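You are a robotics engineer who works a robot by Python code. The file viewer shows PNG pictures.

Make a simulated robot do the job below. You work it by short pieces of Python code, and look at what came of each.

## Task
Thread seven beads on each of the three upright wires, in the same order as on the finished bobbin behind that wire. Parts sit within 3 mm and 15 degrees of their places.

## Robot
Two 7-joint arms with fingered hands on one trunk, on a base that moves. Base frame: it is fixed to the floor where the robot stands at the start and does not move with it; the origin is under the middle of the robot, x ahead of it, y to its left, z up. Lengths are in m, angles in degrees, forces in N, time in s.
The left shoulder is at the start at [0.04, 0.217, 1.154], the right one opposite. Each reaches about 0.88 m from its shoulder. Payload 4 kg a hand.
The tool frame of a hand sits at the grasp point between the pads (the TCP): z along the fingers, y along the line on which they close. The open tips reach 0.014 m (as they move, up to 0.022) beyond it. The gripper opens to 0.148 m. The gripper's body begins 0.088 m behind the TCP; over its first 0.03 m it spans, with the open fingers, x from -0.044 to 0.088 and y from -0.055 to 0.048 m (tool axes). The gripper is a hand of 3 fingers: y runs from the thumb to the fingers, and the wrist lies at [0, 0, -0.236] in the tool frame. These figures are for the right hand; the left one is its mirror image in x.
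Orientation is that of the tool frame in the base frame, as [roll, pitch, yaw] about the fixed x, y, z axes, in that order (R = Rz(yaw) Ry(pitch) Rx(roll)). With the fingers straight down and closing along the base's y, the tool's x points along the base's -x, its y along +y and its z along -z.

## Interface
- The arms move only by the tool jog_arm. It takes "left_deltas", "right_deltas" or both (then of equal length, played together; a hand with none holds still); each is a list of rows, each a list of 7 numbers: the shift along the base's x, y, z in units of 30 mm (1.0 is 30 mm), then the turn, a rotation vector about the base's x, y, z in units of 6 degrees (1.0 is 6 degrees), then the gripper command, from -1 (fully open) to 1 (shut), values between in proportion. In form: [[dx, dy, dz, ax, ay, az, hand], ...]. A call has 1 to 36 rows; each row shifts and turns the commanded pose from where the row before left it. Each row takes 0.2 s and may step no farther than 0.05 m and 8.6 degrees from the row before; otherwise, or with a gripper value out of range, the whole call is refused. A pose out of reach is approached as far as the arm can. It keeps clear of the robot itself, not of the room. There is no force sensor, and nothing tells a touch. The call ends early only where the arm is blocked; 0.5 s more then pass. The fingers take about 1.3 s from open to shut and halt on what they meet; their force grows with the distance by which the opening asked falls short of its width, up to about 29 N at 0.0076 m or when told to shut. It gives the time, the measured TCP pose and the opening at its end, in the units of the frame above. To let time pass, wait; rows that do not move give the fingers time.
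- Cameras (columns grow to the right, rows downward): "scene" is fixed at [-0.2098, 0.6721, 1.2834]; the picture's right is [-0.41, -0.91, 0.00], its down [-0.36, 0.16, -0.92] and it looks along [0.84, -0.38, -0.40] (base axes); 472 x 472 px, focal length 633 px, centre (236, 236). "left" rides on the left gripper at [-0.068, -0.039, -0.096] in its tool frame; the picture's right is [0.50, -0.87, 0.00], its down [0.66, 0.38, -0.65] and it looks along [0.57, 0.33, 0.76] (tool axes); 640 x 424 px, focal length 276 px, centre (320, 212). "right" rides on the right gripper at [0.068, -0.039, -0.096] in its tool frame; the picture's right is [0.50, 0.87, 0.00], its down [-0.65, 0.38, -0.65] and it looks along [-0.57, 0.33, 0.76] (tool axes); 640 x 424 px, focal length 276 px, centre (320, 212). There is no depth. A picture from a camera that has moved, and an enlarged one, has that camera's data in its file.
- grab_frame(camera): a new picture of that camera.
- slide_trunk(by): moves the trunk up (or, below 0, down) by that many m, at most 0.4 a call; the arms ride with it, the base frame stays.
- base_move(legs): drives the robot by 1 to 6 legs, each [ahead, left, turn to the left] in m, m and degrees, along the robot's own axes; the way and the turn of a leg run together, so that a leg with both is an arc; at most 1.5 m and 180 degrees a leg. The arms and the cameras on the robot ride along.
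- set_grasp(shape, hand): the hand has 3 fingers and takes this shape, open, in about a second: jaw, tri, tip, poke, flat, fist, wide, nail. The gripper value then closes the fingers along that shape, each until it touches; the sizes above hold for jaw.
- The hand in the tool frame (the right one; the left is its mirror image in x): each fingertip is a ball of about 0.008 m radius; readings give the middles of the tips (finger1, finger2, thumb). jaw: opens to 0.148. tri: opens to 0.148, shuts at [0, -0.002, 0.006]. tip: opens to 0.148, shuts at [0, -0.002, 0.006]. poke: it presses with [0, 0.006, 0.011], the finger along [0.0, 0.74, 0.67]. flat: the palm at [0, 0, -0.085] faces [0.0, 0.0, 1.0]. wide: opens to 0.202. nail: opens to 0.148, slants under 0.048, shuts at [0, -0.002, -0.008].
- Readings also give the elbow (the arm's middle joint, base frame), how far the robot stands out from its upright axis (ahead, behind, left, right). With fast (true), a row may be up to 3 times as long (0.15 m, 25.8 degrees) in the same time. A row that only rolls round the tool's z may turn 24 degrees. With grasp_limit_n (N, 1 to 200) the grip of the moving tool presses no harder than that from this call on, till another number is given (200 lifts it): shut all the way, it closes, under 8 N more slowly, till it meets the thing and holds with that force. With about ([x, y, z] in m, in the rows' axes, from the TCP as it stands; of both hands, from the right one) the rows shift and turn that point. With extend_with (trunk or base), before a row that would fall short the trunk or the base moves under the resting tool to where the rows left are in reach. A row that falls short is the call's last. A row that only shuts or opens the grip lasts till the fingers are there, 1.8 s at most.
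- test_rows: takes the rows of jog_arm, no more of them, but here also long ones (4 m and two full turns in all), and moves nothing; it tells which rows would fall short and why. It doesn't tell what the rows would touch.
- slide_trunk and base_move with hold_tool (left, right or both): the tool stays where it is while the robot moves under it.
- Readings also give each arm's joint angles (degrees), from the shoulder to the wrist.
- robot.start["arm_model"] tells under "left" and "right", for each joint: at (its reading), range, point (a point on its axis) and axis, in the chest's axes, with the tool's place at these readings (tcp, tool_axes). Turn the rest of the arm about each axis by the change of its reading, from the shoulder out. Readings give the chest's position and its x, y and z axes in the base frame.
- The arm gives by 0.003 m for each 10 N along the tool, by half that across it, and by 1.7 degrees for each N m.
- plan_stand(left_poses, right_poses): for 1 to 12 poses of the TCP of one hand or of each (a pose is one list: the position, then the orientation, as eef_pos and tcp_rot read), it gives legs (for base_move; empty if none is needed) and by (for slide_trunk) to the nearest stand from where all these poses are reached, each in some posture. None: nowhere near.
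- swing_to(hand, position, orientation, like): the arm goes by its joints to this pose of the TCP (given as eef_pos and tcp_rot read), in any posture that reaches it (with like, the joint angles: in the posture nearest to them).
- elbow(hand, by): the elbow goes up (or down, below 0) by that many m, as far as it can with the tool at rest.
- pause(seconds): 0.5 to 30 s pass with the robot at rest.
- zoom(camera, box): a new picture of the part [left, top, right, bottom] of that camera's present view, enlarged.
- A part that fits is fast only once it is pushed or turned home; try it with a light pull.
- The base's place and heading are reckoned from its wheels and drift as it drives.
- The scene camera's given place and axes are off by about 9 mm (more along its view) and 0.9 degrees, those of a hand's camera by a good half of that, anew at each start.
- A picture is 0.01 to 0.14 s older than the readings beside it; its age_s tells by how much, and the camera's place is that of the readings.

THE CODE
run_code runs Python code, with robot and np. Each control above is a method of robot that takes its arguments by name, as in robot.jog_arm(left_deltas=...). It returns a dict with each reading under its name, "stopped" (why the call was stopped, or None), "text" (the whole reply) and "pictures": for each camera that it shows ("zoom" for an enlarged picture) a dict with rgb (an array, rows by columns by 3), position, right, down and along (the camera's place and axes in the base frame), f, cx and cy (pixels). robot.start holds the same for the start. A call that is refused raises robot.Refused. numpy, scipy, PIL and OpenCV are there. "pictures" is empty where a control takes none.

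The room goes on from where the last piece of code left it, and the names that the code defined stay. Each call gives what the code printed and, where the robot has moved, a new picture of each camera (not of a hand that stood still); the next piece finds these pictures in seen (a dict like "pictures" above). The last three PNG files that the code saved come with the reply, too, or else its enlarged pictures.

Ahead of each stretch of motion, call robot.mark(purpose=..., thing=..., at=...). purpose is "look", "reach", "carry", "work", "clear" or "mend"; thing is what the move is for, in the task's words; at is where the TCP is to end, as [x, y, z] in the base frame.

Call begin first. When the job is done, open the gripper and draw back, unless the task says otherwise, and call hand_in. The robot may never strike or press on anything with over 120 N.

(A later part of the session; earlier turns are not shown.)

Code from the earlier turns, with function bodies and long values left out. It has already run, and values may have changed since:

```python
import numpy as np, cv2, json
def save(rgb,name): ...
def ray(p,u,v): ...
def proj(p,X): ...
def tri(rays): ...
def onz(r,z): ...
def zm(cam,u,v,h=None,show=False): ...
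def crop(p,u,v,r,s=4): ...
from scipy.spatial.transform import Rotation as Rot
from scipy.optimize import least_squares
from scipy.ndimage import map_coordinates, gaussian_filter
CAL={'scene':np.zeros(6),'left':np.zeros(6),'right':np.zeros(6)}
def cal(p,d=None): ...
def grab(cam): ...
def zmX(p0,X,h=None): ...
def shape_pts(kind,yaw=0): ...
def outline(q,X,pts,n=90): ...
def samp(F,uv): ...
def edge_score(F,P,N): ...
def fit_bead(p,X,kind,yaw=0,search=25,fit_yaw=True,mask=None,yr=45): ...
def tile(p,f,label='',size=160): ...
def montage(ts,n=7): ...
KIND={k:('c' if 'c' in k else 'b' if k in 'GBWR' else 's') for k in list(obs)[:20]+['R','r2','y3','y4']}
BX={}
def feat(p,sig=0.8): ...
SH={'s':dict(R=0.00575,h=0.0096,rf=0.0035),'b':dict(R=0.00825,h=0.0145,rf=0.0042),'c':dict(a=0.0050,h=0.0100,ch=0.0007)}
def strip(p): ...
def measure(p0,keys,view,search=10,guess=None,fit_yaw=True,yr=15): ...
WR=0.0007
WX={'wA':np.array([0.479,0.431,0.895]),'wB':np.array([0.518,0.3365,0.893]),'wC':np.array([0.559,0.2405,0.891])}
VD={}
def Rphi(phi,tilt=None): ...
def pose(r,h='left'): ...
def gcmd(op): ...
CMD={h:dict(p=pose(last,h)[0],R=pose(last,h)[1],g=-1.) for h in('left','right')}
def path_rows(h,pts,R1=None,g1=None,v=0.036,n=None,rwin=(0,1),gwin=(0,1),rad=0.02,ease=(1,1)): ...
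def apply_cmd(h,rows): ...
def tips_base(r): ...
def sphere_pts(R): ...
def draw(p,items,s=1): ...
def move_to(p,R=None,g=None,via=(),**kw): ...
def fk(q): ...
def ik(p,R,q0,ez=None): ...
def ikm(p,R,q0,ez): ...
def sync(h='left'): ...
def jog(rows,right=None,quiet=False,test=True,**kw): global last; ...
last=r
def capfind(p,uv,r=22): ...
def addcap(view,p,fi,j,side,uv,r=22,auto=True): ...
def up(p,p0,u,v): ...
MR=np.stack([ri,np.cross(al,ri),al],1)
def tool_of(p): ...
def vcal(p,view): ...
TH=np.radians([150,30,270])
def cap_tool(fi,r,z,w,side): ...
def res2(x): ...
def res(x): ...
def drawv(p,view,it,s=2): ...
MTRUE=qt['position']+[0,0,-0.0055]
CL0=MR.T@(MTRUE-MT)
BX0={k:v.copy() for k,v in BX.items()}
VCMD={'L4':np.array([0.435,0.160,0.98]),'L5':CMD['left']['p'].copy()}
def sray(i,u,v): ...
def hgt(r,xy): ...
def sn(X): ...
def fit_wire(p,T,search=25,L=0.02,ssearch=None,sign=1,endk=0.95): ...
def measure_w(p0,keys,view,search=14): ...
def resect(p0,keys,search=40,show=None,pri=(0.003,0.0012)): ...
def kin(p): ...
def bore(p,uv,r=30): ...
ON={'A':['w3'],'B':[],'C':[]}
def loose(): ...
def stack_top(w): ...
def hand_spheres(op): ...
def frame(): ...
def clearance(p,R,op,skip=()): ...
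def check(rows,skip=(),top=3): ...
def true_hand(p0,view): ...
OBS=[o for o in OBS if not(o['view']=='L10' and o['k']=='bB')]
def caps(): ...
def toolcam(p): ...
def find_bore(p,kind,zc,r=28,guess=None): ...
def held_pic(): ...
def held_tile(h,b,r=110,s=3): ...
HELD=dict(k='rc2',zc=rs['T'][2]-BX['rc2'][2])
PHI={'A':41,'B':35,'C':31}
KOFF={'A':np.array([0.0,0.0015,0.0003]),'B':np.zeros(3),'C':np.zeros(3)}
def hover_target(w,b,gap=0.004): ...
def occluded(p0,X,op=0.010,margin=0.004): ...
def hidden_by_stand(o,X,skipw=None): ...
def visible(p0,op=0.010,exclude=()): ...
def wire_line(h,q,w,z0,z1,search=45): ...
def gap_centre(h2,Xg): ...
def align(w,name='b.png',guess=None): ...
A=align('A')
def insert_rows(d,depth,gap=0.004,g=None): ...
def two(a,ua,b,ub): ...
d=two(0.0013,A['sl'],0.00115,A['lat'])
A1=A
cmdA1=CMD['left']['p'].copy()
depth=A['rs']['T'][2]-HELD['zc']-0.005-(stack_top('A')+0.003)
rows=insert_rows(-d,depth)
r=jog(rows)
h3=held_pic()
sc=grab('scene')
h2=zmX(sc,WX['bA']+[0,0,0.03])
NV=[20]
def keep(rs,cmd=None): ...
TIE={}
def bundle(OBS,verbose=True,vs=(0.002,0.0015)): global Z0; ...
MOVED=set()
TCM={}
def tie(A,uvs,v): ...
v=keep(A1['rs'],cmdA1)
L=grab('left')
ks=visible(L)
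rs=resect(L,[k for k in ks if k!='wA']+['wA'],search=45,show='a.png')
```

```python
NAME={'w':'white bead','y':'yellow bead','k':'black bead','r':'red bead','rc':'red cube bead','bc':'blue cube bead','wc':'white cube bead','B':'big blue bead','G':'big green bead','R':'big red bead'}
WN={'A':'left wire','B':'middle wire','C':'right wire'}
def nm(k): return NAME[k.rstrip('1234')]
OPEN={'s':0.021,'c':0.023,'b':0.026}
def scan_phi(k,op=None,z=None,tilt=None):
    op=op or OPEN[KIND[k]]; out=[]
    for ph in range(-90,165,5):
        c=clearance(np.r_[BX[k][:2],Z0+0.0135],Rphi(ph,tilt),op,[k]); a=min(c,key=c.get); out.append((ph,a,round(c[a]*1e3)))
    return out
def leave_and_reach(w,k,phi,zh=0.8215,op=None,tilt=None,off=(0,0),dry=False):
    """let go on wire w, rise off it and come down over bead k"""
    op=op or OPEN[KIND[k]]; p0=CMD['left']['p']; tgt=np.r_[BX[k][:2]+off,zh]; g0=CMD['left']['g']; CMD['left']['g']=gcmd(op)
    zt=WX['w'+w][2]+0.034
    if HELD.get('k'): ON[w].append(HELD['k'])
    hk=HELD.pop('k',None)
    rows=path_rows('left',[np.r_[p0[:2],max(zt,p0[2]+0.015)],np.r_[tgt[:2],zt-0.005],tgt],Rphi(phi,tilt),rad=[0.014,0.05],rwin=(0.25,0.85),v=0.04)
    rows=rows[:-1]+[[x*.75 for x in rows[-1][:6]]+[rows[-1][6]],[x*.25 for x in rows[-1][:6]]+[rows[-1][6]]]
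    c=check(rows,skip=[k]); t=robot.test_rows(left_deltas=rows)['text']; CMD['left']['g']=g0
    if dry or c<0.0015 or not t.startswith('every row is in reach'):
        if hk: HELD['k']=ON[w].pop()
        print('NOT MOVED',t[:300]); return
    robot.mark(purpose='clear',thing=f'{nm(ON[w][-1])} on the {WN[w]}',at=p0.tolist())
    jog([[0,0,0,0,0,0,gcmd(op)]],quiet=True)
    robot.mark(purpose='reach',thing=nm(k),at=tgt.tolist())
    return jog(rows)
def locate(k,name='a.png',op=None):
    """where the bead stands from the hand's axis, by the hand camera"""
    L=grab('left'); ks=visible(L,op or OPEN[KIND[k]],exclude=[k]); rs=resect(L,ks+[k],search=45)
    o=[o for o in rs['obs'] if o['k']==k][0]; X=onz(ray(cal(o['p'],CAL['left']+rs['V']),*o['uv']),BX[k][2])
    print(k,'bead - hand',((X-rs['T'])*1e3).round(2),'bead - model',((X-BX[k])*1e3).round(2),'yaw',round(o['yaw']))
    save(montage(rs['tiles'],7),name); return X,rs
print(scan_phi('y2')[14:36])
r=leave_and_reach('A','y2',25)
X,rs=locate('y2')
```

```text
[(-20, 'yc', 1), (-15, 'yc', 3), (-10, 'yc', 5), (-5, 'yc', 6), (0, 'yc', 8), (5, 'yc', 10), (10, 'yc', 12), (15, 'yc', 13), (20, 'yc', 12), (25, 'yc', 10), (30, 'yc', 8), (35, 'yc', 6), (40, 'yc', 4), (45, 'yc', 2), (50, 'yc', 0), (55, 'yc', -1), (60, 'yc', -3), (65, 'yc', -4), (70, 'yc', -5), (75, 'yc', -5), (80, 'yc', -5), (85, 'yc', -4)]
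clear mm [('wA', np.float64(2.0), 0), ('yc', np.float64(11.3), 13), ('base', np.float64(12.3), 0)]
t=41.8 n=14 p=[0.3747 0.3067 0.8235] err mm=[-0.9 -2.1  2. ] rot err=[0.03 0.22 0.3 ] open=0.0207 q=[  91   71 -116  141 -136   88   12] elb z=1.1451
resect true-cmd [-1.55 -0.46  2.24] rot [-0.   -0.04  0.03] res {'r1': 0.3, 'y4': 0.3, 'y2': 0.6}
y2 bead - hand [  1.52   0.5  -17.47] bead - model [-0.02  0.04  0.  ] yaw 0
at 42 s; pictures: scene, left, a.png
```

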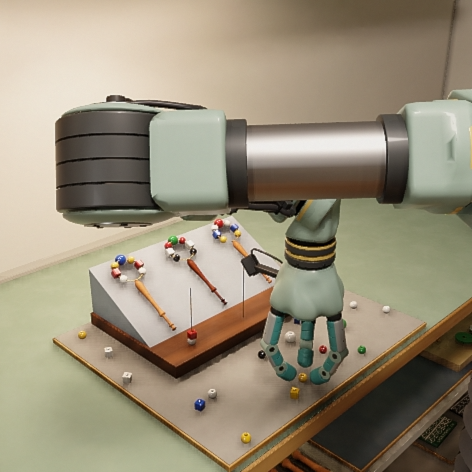

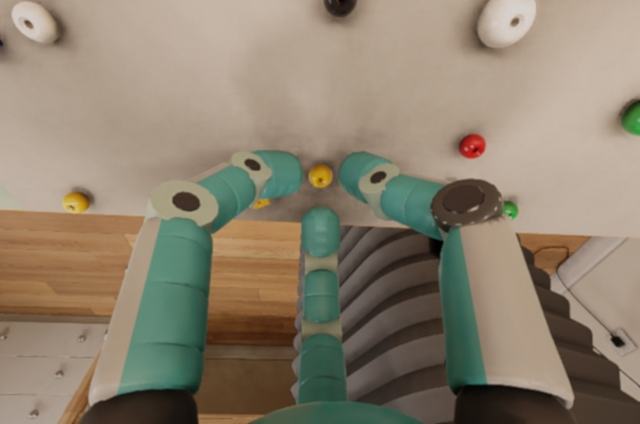

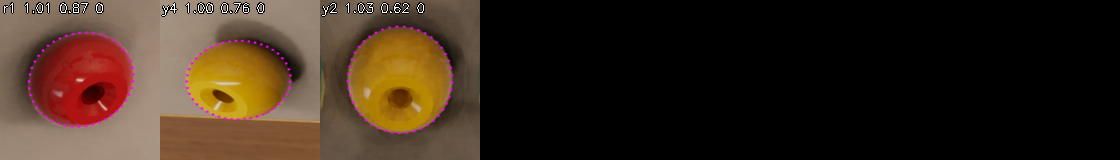

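```python
def settle_on(k,X,rs,press=0.001,off=(0,0)):
    d=np.r_[(X-rs['T'])[:2]+off,Z0+0.0132-press-rs['T'][2]]; g=CMD['left']['g']
    P=np.array([[0,0,0],[.75,.75,.35],[1,1,.8],[1,1,1]])*d
    return [[*map(float,x/0.03),0.,0.,0.,float(g)] for x in np.diff(P,axis=0)]
def grip(k,X,rs,op,lim,press=0.001,off=(0,0)):
    rows=settle_on(k,X,rs,press,off)
    robot.mark(purpose='reach',thing=nm(k),at=(CMD['left']['p']+np.sum(rows,0)[:3]*0.03).tolist())
    jog(rows+[[0,0,0,0,0,0,rows[-1][6]]]+[[0,0,0,0,0,0,gcmd(op)]],grasp_limit_n=lim); print(last['left_fingertips'])
    HELD['k']=k; L=grab('left'); rs=resect(L,visible(L),search=45); HELD['zc']=rs['T'][2]-BX[k][2]
    h=held_pic(); b=find_bore(h,KIND[k],HELD['zc']); HELD['h0']=h; HELD['b0']=b
    print('zc',round(HELD['zc']*1e3,2),'bore',(b['X']*1e3).round(2),b['uv'].round(1),round(b['score'],2)); return h,b,rs
keep(rs)
h,b,rs=grip('y2',X,rs,0.0065,3)
sc=grab('scene'); h2=zmX(sc,BX['y2']+[0,0,0.004])
save(np.hstack([held_tile(h,b),crop(h2,236,236,110,3)]),'b.png')
```

```text
t=43.6 n=5 p=[0.3766 0.3083 0.8129] err mm=[-0.5 -1.   1.5] rot err=[-0.08  0.06 -0.1 ] open=0.0112 q=[  90   70 -116  140 -137   87   12] elb z=1.1446
[[-0.0104, 0.0063, 0.0044], [0.0098, 0.0064, 0.0048], [0.0001, -0.0124, 0.0051]]
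resect true-cmd [-1.13 -0.46  2.64] rot [-0.01  0.01 -0.08] res {'r1': 0.3, 'y4': 0.3}
zc 7.8 bore [-0.73 -0.44  4.1 ] [322.9 260.3] 0.38
at 44 s; pictures: scene, left, b.png
```

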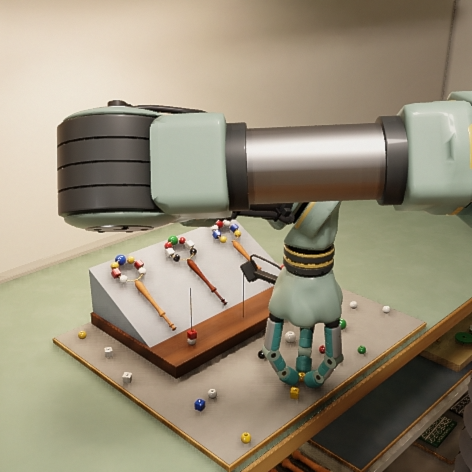

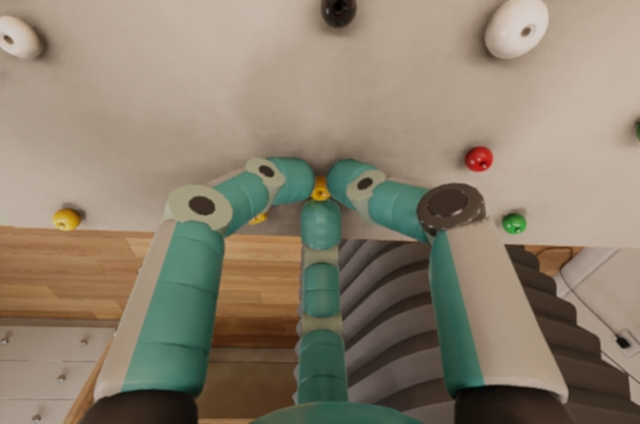

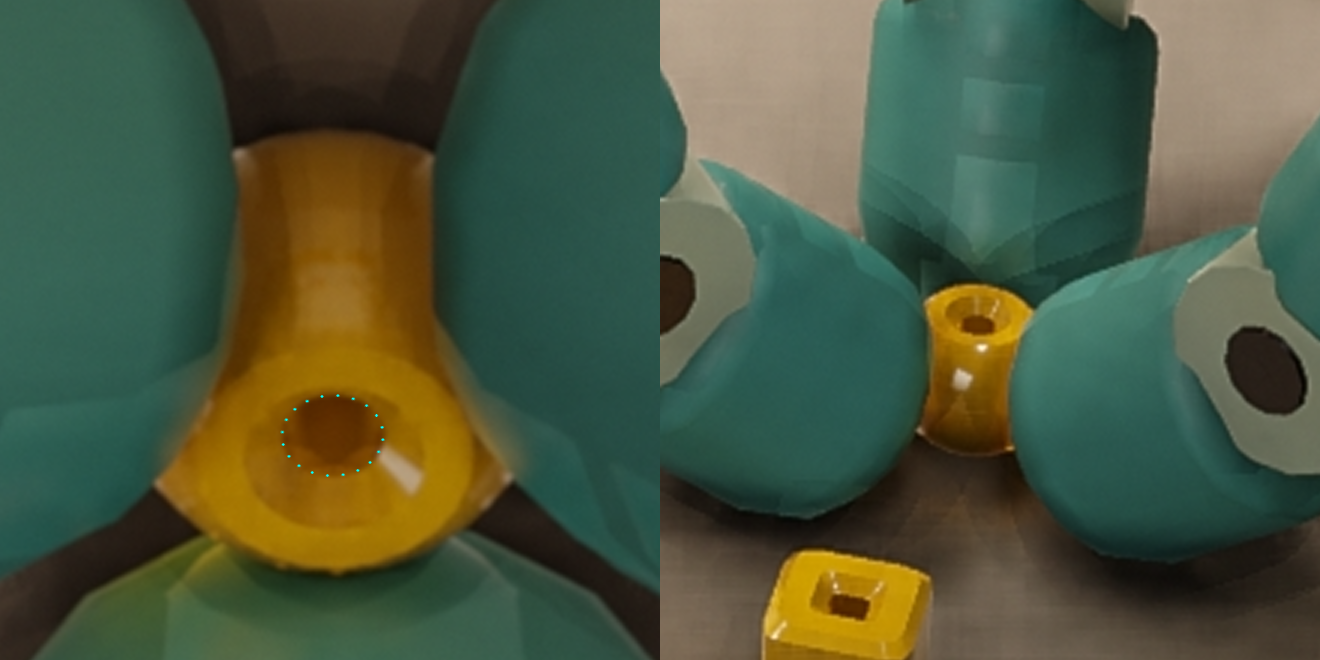

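```python
robot.mark(purpose='carry',thing='yellow bead to the left wire',at=(CMD['left']['p']+[0,0,0.015]).tolist())
r=jog(path_rows('left',[CMD['left']['p']+[0,0,0.015]],n=3)); print(r['left_fingertips'])
h3=held_pic(); b2=find_bore(h3,'s',HELD['zc']); print(b2['X']*1e3,b2['uv'],b2['score'])
sc=grab('scene'); h2=zmX(sc,BX['y2']+[0,0,0.015])
save(np.hstack([held_tile(h3,b2),crop(h2,236,236,110,3)]),'b.png')
```

```text
t=44.7 n=3 p=[0.3769 0.3084 0.8265] err mm=[-0.2 -0.9  0.1] rot err=[-0.08  0.06 -0.1 ] open=0.0097 q=[  92   71 -116  140 -135   89   11] elb z=1.1456
[[-0.0104, 0.0063, 0.0044], [0.0098, 0.0064, 0.0048], [-0.0006, -0.0104, 0.0056]]
[-0.92356335 -0.55732818  4.09829953] [322.87405998 258.0472422 ] 0.38584134518844404
at 45 s; pictures: scene, left, b.png
```

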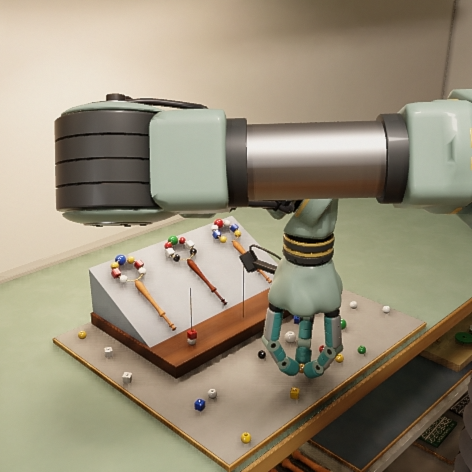

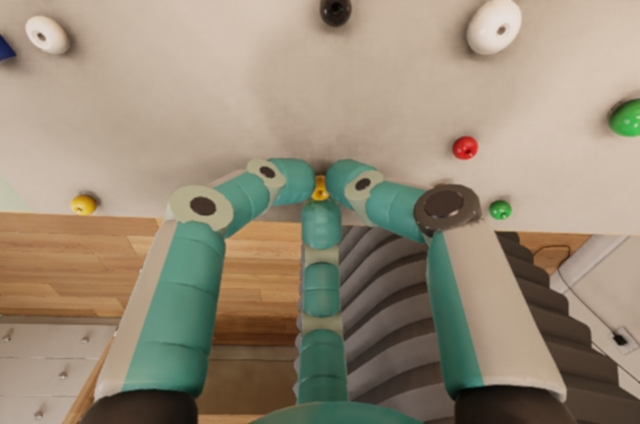

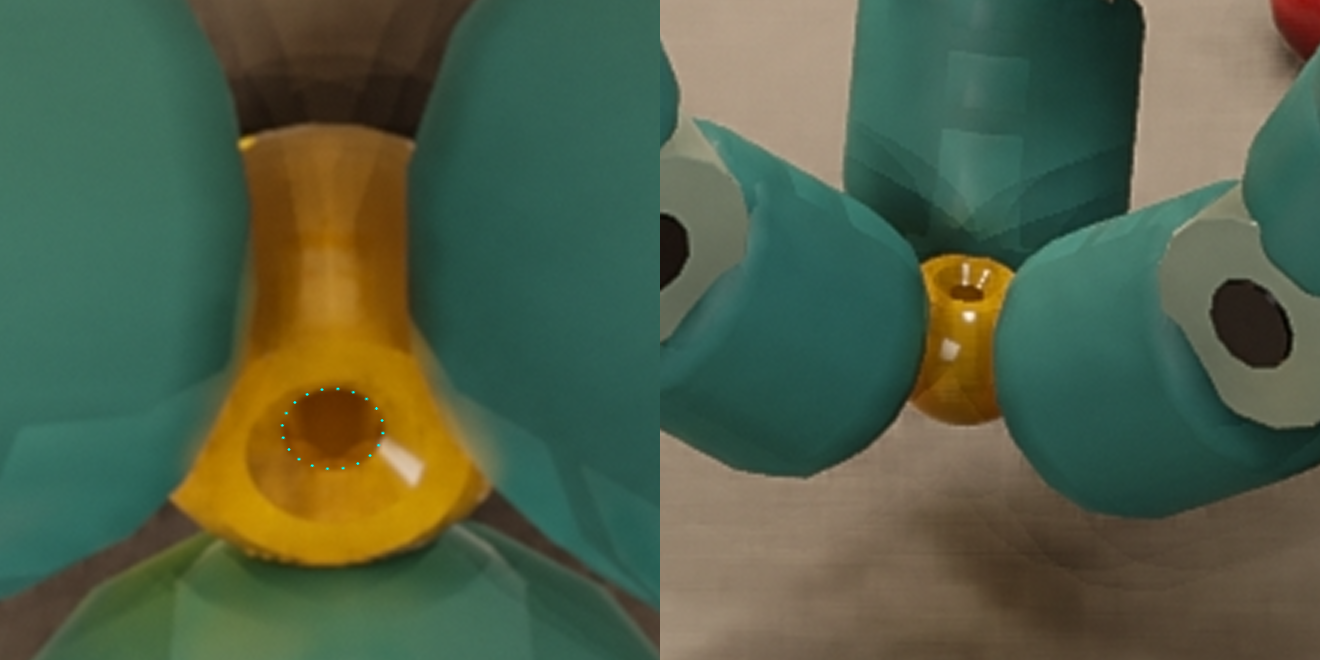

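```python
KOFF['A']=np.array([0.0004,0.0005,0.0])
def soft_end(rows):
    l=rows[-1]; return rows[:-1]+[[x*.75 for x in l[:6]]+[l[6]],[x*.25 for x in l[:6]]+[l[6]]]
def carry(w,b,via=None,lift=0.86,rwin=(0.2,0.85),v=0.034,dry=False,R=None,gap=0.004):
    tgt=hover_target(w,b,gap); p0=CMD['left']['p']; dist=np.linalg.norm((tgt-p0)[:2])
    if via is None:
        f=float(np.clip((dist-0.075)/dist,0,0.45)); via=[np.r_[p0[:2],lift],np.r_[p0[:2]*(1-f)+tgt[:2]*f,0.938]]
    rows=soft_end(path_rows('left',list(via)+[tgt+[0,0,0.012],tgt],Rphi(PHI[w]) if R is None else R,rad=[0.03]*len(via)+[0.012],rwin=rwin,v=v))
    c=check(rows,skip=[HELD['k']])
    if c<0.0015 or dry: print('NOT MOVED'); return
    robot.mark(purpose='carry',thing=f"{nm(HELD['k'])} to the {WN[w]}",at=tgt.tolist())
    r=jog(rows); print(r['left_fingertips']); return r
carry('A',b2,lift=0.85)
A=align('A')
```

```text
clear mm [('wA', np.float64(7.4), 10), ('yc', np.float64(16.5), 0), ('r1', np.float64(45.0), 0)]
t=47.2 n=11 p=[0.4827 0.4204 0.9259] err mm=[-0.6  1.8  1.9] rot err=[-0.06  0.13  0.2 ] open=0.0089 q=[ 110   74 -112  113 -118  103  -14] elb z=1.1842
[[-0.0102, 0.0053, 0.0055], [0.0098, 0.0064, 0.0048], [-0.0006, -0.0104, 0.0056]]
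resect true-cmd [0.69 0.6  1.68] rot [0.03 0.05 0.01] res {'wC': 0.8, 'bB': 0.6, 'bC': 0.9, 'g': 0.3, 'y1': 0.5, 'wc1': 0.3}
bore tool [-1.54 -0.78  4.1 ] uv [321.4 251.5] score 0.67; wire line off -0.06 (0.67); hand-cam offset [0.72 0.57] lat 0.04 rad 0.92; along scene-right: hand -0.78 slit -0.05 (width 22.4px, wire 0.11); bottom over tip 5.7
at 47 s; pictures: scene, left, b.png
```

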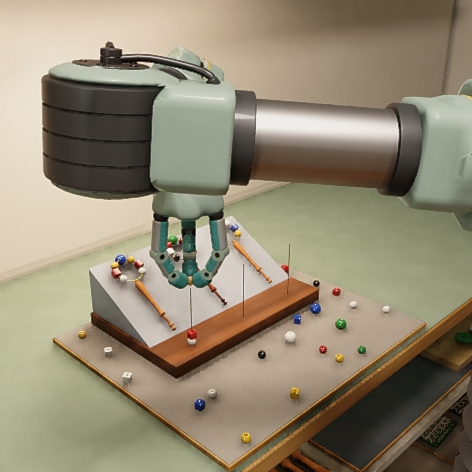

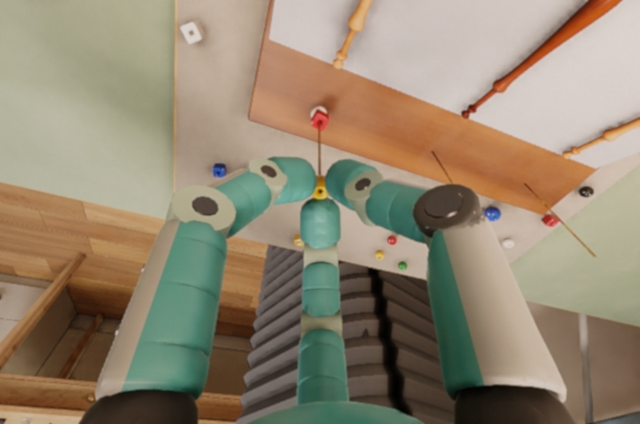

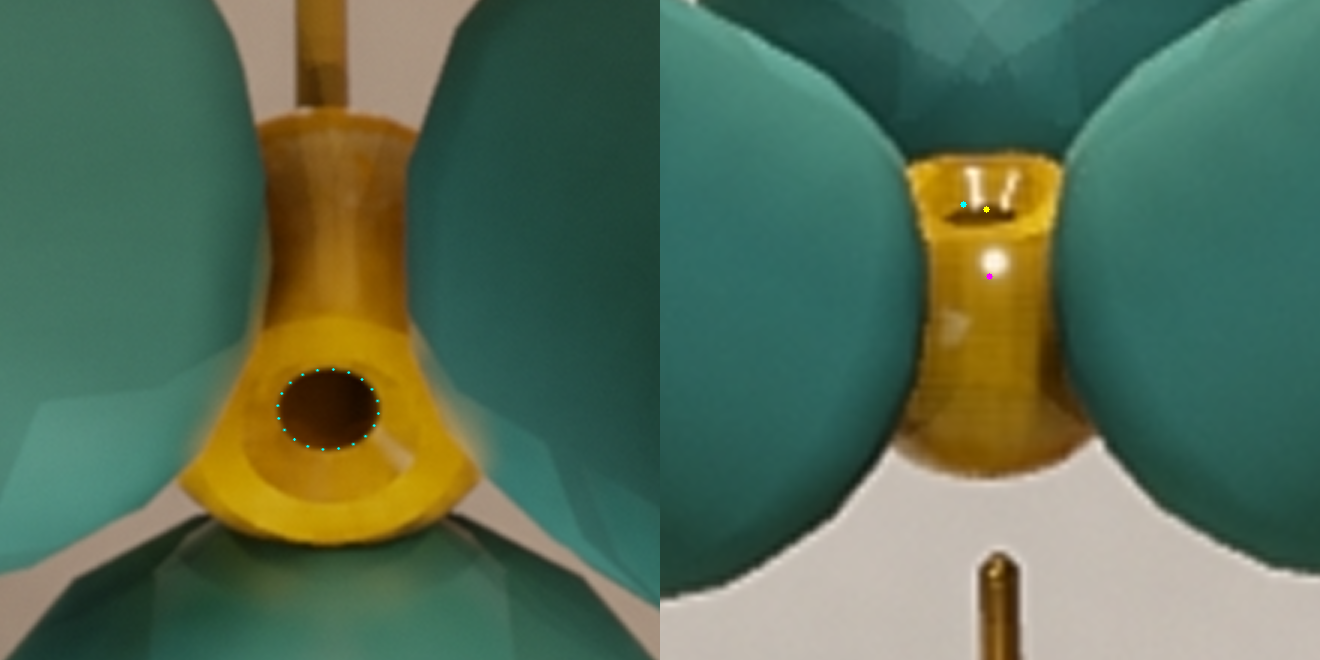

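```python
def thread(w,A,d,gap=None,name='b.png',above=0.003):
    k=HELD['k']; hh=SH[KIND[k]]['h']; zb=A['rs']['T'][2]-HELD['zc']-hh/2
    gap=zb-WX['w'+w][2]-WR-0.0005 if gap is None else gap
    depth=min(zb-(stack_top(w)+above),A['rs']['T'][2]-0.0145-stack_top(w))
    rows=insert_rows(-np.asarray(d),depth,gap); check(rows,skip=[k,'w'+w])
    robot.mark(purpose='carry',thing=f'{nm(k)} onto the {WN[w]}',at=(CMD['left']['p']+np.r_[-np.asarray(d),-depth]).tolist())
    r=jog(rows); print(r['left_fingertips'])
    h3=held_pic(); sc=grab('scene'); h2=zmX(sc,np.r_[WX['w'+w][:2],stack_top(w)+0.008])
    save(np.hstack([crop(h3,322,212,210,1.2)[:500,:500],crop(h2,236,236,210,1.2)[:500,:500]]),name)
v=keep(A['rs']); HELD['zc']+=0.0009
thread('A',A,[0,0])
```

```text
clear mm [('base', np.float64(19.6), 9), ('bobbins', np.float64(24.7), 9), ('ramp', np.float64(29.1), 9)]
t=49.7 n=10 p=[0.4834 0.4185 0.8558] err mm=[ 0.1 -0.1  0.2] rot err=[0.03 0.09 0.2 ] open=0.01 q=[ 100   74 -113  112 -120   91   -8] elb z=1.161
[[-0.0102, 0.0053, 0.0055], [0.0095, 0.0057, 0.0046], [0.0004, -0.0113, 0.0047]]
at 50 s; pictures: scene, left, b.png
```

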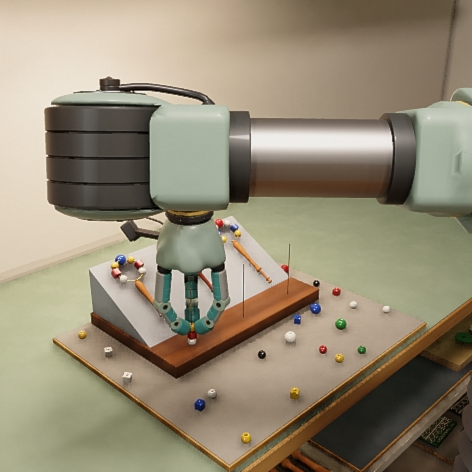

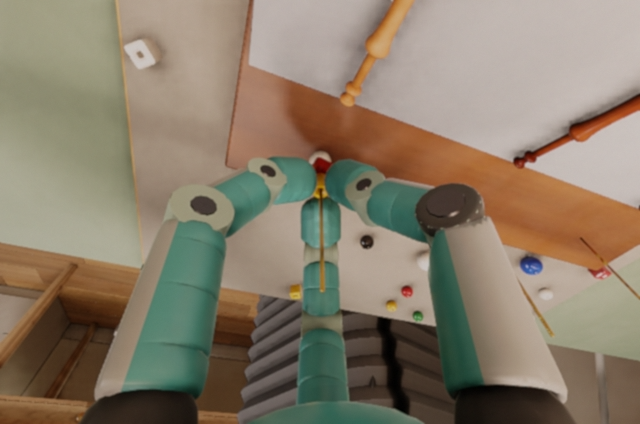

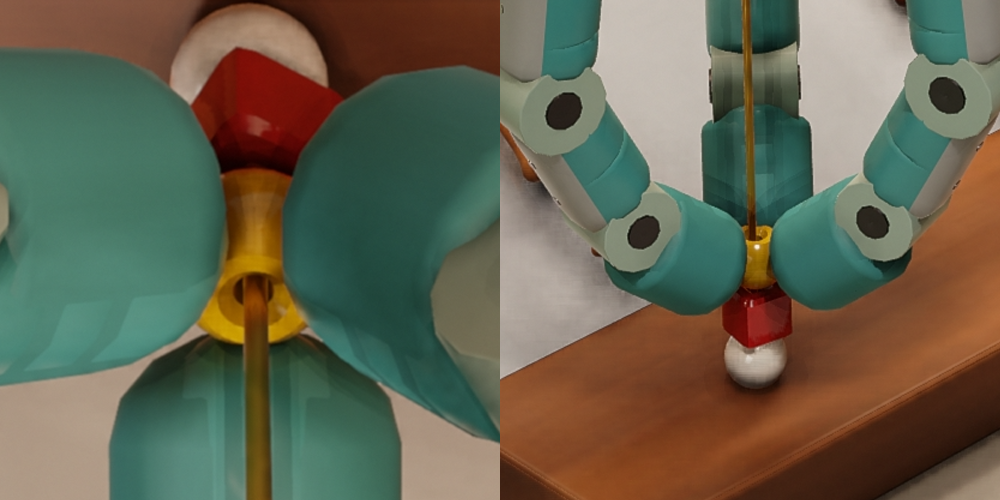

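```python
L=grab('left'); ks=visible(L); rs=resect(L,[k for k in ks if k!='wA']+['wA'],search=45); keep(rs)
def hand_spheres(op):
    rt=0.008+op/2; S_=[]
    for i,a in enumerate(TH):
        sl=np.radians((33 if i<2 else 49)+(rt-0.0196)*800); dl=np.radians((46 if i<2 else 62)+(rt-0.0196)*800)
        t0=np.array([rt+0.002,0.0052]); e1=t0+0.017*np.array([np.cos(sl),-np.sin(sl)]); dip=t0+0.021*np.array([np.cos(dl),-np.sin(dl)])
        segs=[((*t0,0.0092),(*e1,0.0098)),((*dip,0.0098),(0.034+0.8*rt,-0.041,0.0115)),((0.034+0.8*rt,-0.041,0.012),(0.040,-0.088,0.012))]
        for A,B in segs:
            for t in np.linspace(0,1,7):
                r,z,rr=np.array(A)*(1-t)+np.array(B)*t; S_.append([r*np.cos(a),r*np.sin(a),z,rr])
    for a in np.radians(np.arange(0,360,15)):
        for z in(-0.095,-0.11): S_.append([0.039*np.cos(a),0.039*np.sin(a),z,0.01])
    S_.append([*(MTRUE-0.012*MR[:,2]),0.023])
    for t in(.6,.8): S_.append([MTRUE[0]*t,MTRUE[1]*t,-0.115,0.01])
    return np.array(S_)
def overlay(p,T,R,op,s=2,q=None):
    q=cal(p) if q is None else q; H,W=p['rgb'].shape[:2]; m=np.zeros((H*s,W*s),np.uint8)
    for x in hand_spheres(op):
        X=T+R.apply(x[:3])
        if (X-q['position'])@q['along']<x[3]+0.02: continue
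        uv=proj(q,X+sphere_pts(x[3]))*s; cv2.fillConvexPoly(m,cv2.convexHull(np.round(uv).astype(np.int32)),255)
    im=cv2.resize(np.asarray(p['rgb']),None,fx=s,fy=s,interpolation=cv2.INTER_CUBIC).copy()
    cv2.drawContours(im,cv2.findContours(m,cv2.RETR_LIST,cv2.CHAIN_APPROX_NONE)[0],-1,(255,0,255),1); return im
sc=grab('scene'); h2=zmX(sc,rs['T']+[0,0,0.02]); save(overlay(h2,rs['T'],rs['R'],0.007),'a.png')
h2=zmX(sc,rs['T']+[0,0,0.07],70); save(overlay(h2,rs['T'],rs['R'],0.007),'b.png')
h3=zm('left',320,190,75); h3['cam']='left'; save(overlay(h3,rs['T'],rs['R'],0.007,q=cal(h3,CAL['left']+rs['V'])),'c.png')
```

```text
resect true-cmd [-0.82 -0.36  0.8 ] rot [ 0.04  0.04 -0.03] res {'bC': 0.4, 'wA': 0.1, 'w2': 1.7, 'g': 0.9, 'y1': 0.8, 'r1': 0.6, 'k2': 0.6, 'wc1': 0.4}
at 50 s; pictures: a.png, b.png, c.png
```

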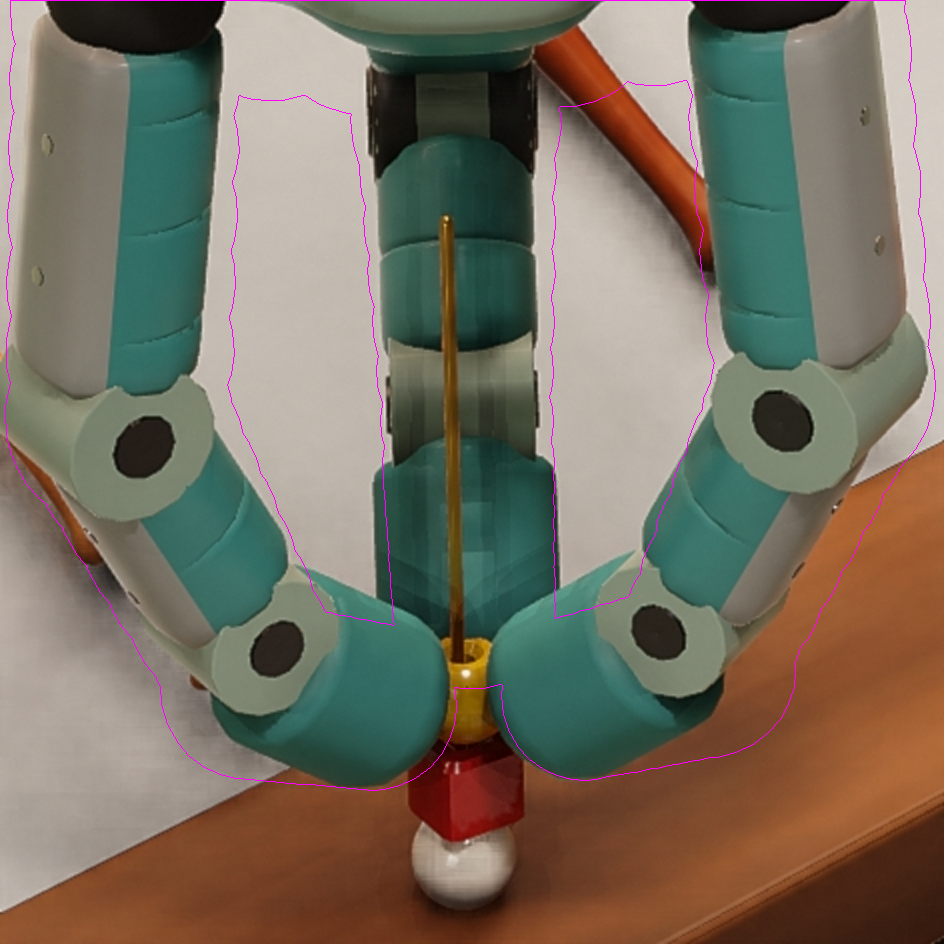

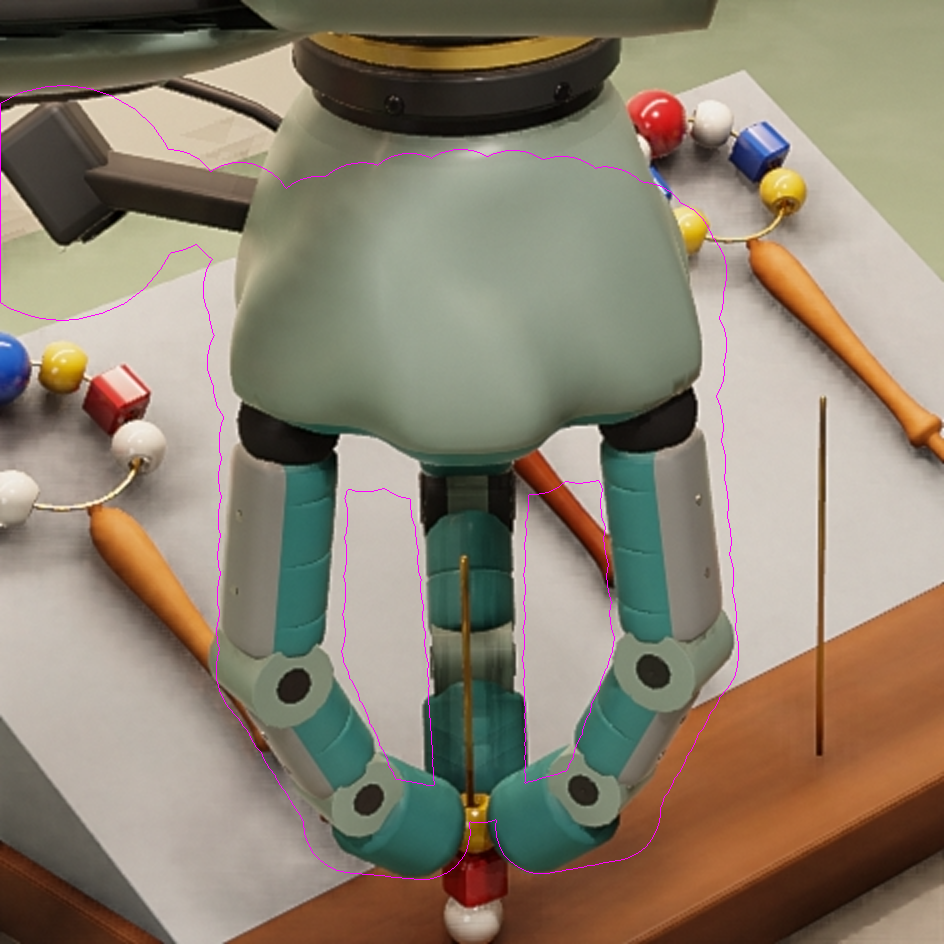

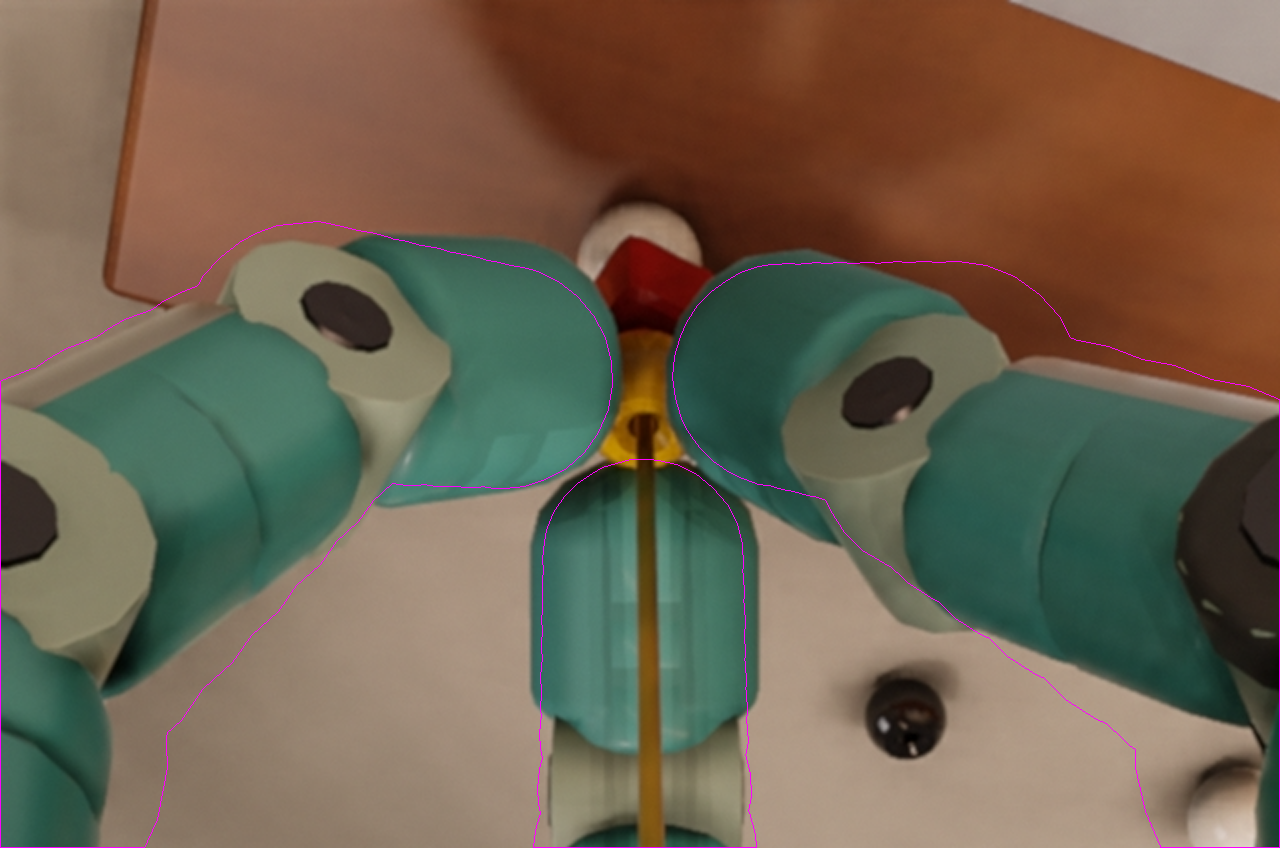

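```python
def hand_spheres(op):
    rt=0.008+op/2; S_=[]
    for i,a in enumerate(TH):
        dl=np.radians((46 if i<2 else 62)+(rt-0.0196)*400)
        t0=np.array([rt+0.0022,0.0046]); u=np.array([np.cos(dl),-np.sin(dl)]); e1=t0+0.014*u; dip=t0+0.0205*u
        segs=[((*t0,0.0097),(*e1,0.0103)),((*dip,0.0098),(0.034+0.8*rt,-0.041,0.011)),((0.034+0.8*rt,-0.041,0.0115),(0.040,-0.088,0.0115))]
        for A,B in segs:
            for t in np.linspace(0,1,7):
                r,z,rr=np.array(A)*(1-t)+np.array(B)*t; S_.append([r*np.cos(a),r*np.sin(a),z,rr])
    for a in np.radians(np.arange(0,360,15)):
        for z in(-0.095,-0.11): S_.append([0.039*np.cos(a),0.039*np.sin(a),z,0.01])
    S_.append([*(MTRUE-0.012*MR[:,2]),0.023])
    for t in(.6,.8): S_.append([MTRUE[0]*t,MTRUE[1]*t,-0.115,0.01])
    return np.array(S_)
h2=zmX(sc,rs['T']+[0,0,0.02]); save(overlay(h2,rs['T'],rs['R'],0.007),'a.png')
save(overlay(h3,rs['T'],rs['R'],0.007,q=cal(h3,CAL['left']+rs['V'])),'c.png')
bundle(OBS,verbose=False)
def tiltvec(az,deg):
    """lean the wrist toward azimuth az"""
    a=np.radians(az); return np.array([-np.sin(a),np.cos(a),0])*deg
def grasp_pose(k,phi,az=0,deg=0,op=None,shift=0.,press=0.):
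    op=op or OPEN[KIND[k]]; R=Rphi(phi,tiltvec(az,deg) if deg else None); Hs=hand_spheres(op)
    low=lambda op:(R.apply(hand_spheres(op)[:21*3,:3])[:,2]-hand_spheres(op)[:63,3]).min()+0.0011
    z=Z0-low(op)-press; up=-R.apply([0,0,1.])
    t=(z-BX[k][2])/up[2]; p=BX[k]+up*t+shift*np.array([np.cos(np.radians(az)),np.sin(np.radians(az)),0])
    return p,R,t
U,Nn,O=frame(); NAZ=np.degrees(np.arctan2(Nn[1],Nn[0])); print(NAZ)
for k,az,op,phis in[('B',NAZ+180,0.023,range(125,150,2)),('bc1',NAZ+180,0.020,range(125,150,2)),('r2',NAZ-90,0.018,list(range(-85,-50,3))+list(range(35,70,3))),('y3',NAZ+90,0.018,list(range(-25,10,3))+list(range(95,130,3))),('wc2',NAZ+90,0.021,list(range(-25,10,3))+list(range(95,130,3))),('R',NAZ-90,0.024,list(range(-85,-50,3))+list(range(35,70,3)))]:
    for deg in(0,4,7,10,13):
        best=None
        for ph in phis:
            p,R,t=grasp_pose(k,ph,az,deg,op); c=clearance(p,R,op,[k]); a=min(c,key=c.get)
            if best is None or c[a]>best[0]: best=(c[a],a,ph,t,min(c['wA'],c['wB'],c['wC']))
        print(k,deg,f'{best[0]*1e3:.1f}',best[1],'phi',best[2],f'depth {best[3]*1e3:.1f} wires {best[4]*1e3:.0f}')
```

```text
21.47252146363106
B 0 -4.2 base phi 139 depth 6.0 wires -1
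B 4 -2.6 base phi 139 depth 7.5 wires 7
B 7 -1.3 base phi 139 depth 8.6 wires 13
B 10 -0.0 base phi 139 depth 9.8 wires 19
B 13 1.1 base phi 139 depth 11.0 wires 26
bc1 0 -4.7 base phi 139 depth 8.2 wires 5
bc1 4 -3.1 base phi 139 depth 9.6 wires 12
bc1 7 -1.7 base phi 139 depth 10.7 wires 18
bc1 10 -0.2 base phi 139 depth 11.8 wires 23
bc1 13 1.1 base phi 139 depth 13.0 wires 25
r2 0 -11.5 ramp phi -52 depth 8.4 wires 91
r2 4 -10.8 ramp phi -52 depth 9.4 wires 95
r2 7 -10.8 ramp phi -58 depth 10.0 wires 98
r2 10 -10.6 ramp phi -52 depth 10.9 wires 100
r2 13 -10.6 ramp phi -58 depth 11.4 wires 105
y3 0 -11.5 ramp phi -25 depth 8.4 wires 117
y3 4 -11.5 ramp phi -25 depth 9.4 wires 120
y3 7 -11.5 ramp phi -25 depth 10.1 wires 121
y3 10 -11.5 ramp phi -25 depth 10.9 wires 122
y3 13 -11.2 ramp phi 8 depth 11.7 wires 124
wc2 0 -10.2 ramp phi -25 depth 8.2 wires 58
wc2 4 -10.2 ramp phi -25 depth 9.3 wires 61
wc2 7 -8.3 ramp phi -25 depth 10.1 wires 63
wc2 10 -5.4 ramp phi -25 depth 10.9 wires 65
wc2 13 -2.7 ramp phi -25 depth 11.8 wires 68
R 0 -10.2 ramp phi -58 depth 6.0 wires 63
R 4 -9.9 ramp phi -52 depth 7.1 wires 61
R 7 -8.5 ramp phi -52 depth 7.9 wires 62
R 10 -6.6 ramp phi -52 depth 8.8 wires 64
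R 13 -3.9 ramp phi -52 depth 9.7 wires 66
at 50 s; pictures: a.png, c.png
```

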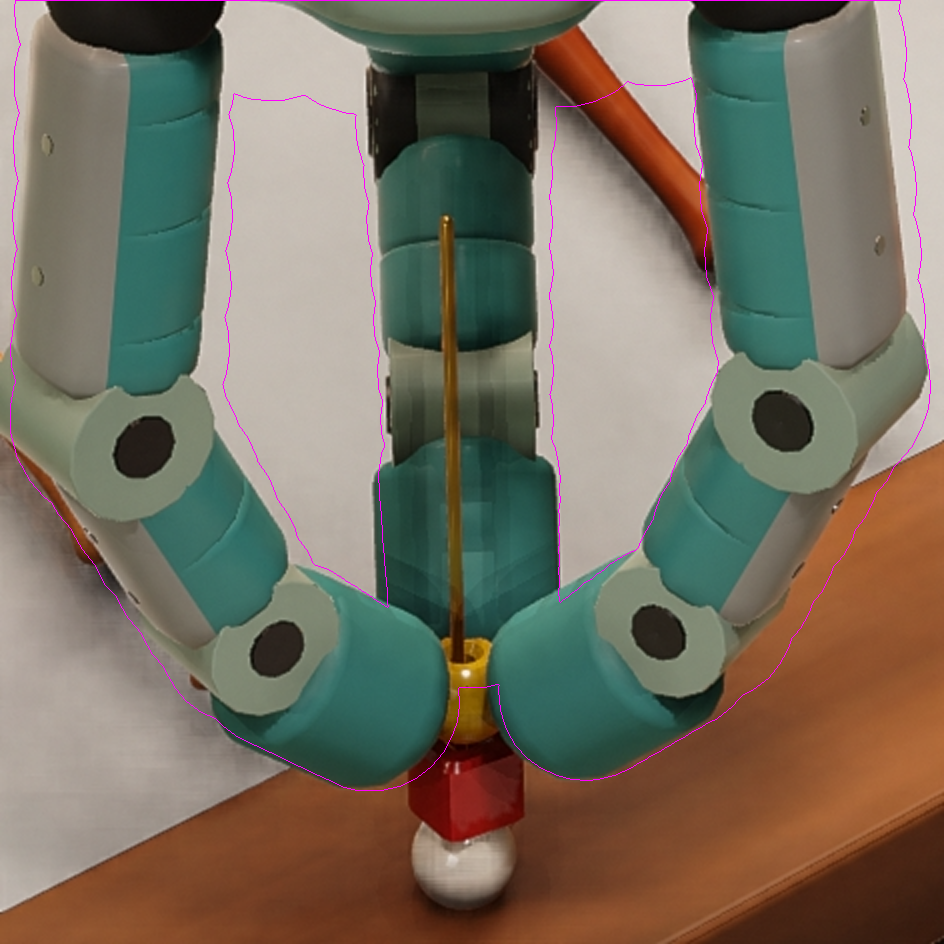

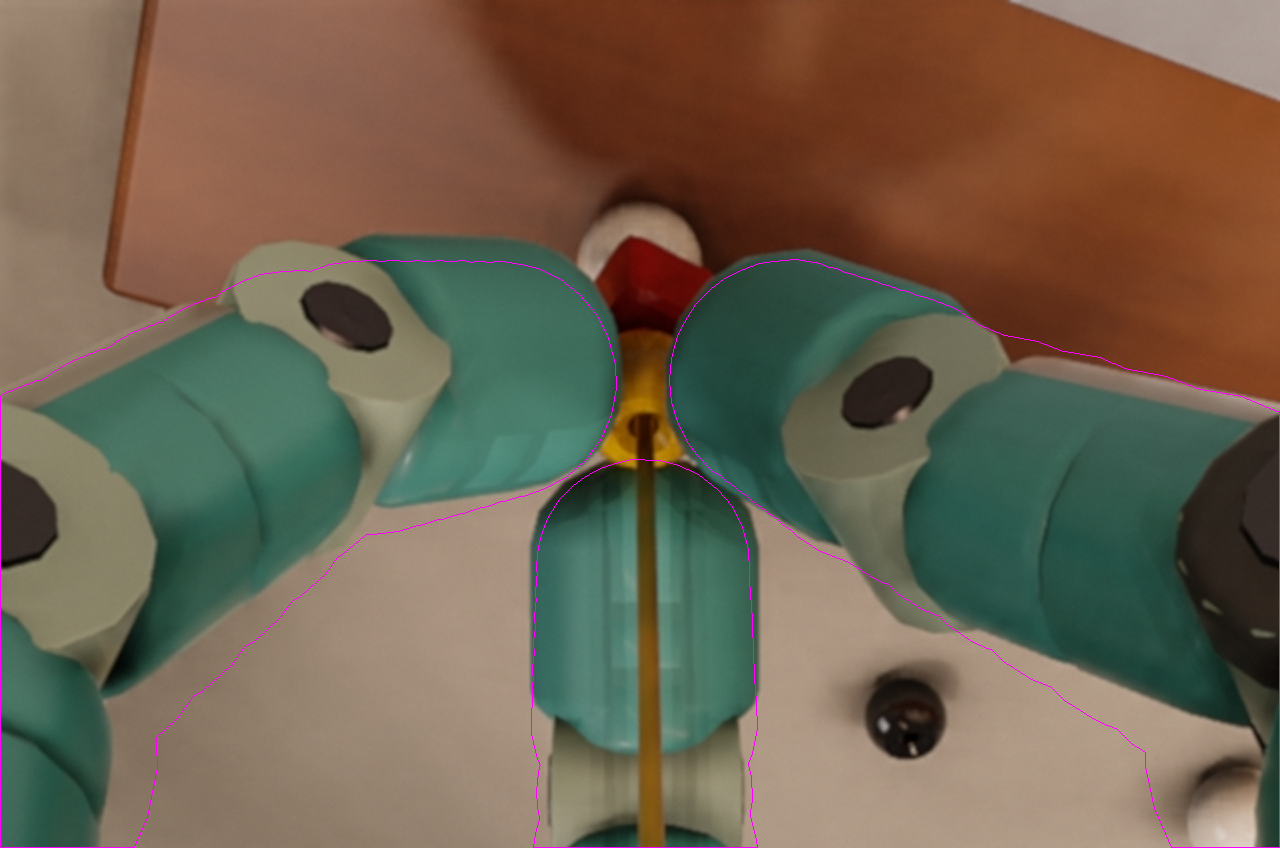

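```python
def leave_and_reach(w,k,phi,az=0,deg=0,op=None,shift=0.,hov=0.008,away=0.,dry=False,mid=None,minc=0.0012):
    """let go on wire w, rise off it and come down over bead k"""
    op=op or OPEN[KIND[k]]; p0=CMD['left']['p']; g0=CMD['left']['g']
    pg,R,t=grasp_pose(k,phi,az,deg,op,shift); up=-R.apply([0,0,1.]); aw=np.array([np.cos(np.radians(az)),np.sin(np.radians(az)),0])
    tgt=pg+up*hov+aw*away; PLAN.update(k=k,phi=phi,az=az,deg=deg,op=op,shift=shift)
    opr=max(op,OPEN[KIND[HELD['k']]]) if HELD.get('k') else op
    CMD['left']['g']=gcmd(opr); zt=WX['w'+w][2]+0.034
    if HELD.get('k'): ON[w].append(HELD['k'])
    hk=HELD.pop('k',None)
    rows=soft_end(path_rows('left',[np.r_[p0[:2],max(zt,p0[2]+0.018)]]+([mid] if mid is not None else [])+[tgt+up*(zt-0.005-tgt[2])/up[2],tgt],R,gcmd(op),rad=[0.014]+[0.05]*(1+(mid is not None)),rwin=(0.25,0.82),gwin=(0.4,0.41),v=0.04))
    c=check(rows[1:],skip=[k]) if False else check(rows,skip=[k]); t=robot.test_rows(left_deltas=rows)['text']; CMD['left']['g']=g0
    if dry or c<minc or not t.startswith('every row is in reach'):
        if hk: HELD['k']=ON[w].pop()
        print('NOT MOVED',t[:400]); return
    robot.mark(purpose='clear',thing=f'{nm(ON[w][-1])} on the {WN[w]}',at=p0.tolist())
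    jog([[0,0,0,0,0,0,gcmd(opr)]],quiet=True)
    robot.mark(purpose='reach',thing=nm(k),at=tgt.tolist())
    return jog(rows)
PLAN={}
OPEN.update(b=0.024)
r=leave_and_reach('A','B',139,NAZ+180,10,op=0.024,shift=0.0007,hov=0.014,away=0.001)
if r: X,rs=locate('B')
sc=grab('scene'); h2=zmX(sc,BX['B']+[0,0,0.02]); save(overlay(h2,rs['T'],rs['R'],0.024),'b.png')
```

```text
clear mm [('wA', np.float64(3.4), 0), ('base', np.float64(7.0), 27), ('G', np.float64(10.7), 27)]
t=57.4 n=28 p=[0.5132 0.2028 0.8325] err mm=[-0.3 -0.1  0.5] rot err=[ 0.13  0.2  -0.29] open=0.0227 q=[  82   45  -98  124 -144  101  129] elb z=1.114
resect true-cmd [1.34 0.09 0.83] rot [ 0.12 -0.03 -0.05] res {'G': 0.8, 'bc1': 0.5, 'R': 1.2, 'B': 0.5}
B bead - hand [  4.05   2.04 -24.34] bead - model [-0.05 -0.01  0.  ] yaw 0
at 57 s; pictures: scene, left, a.png, b.png
```

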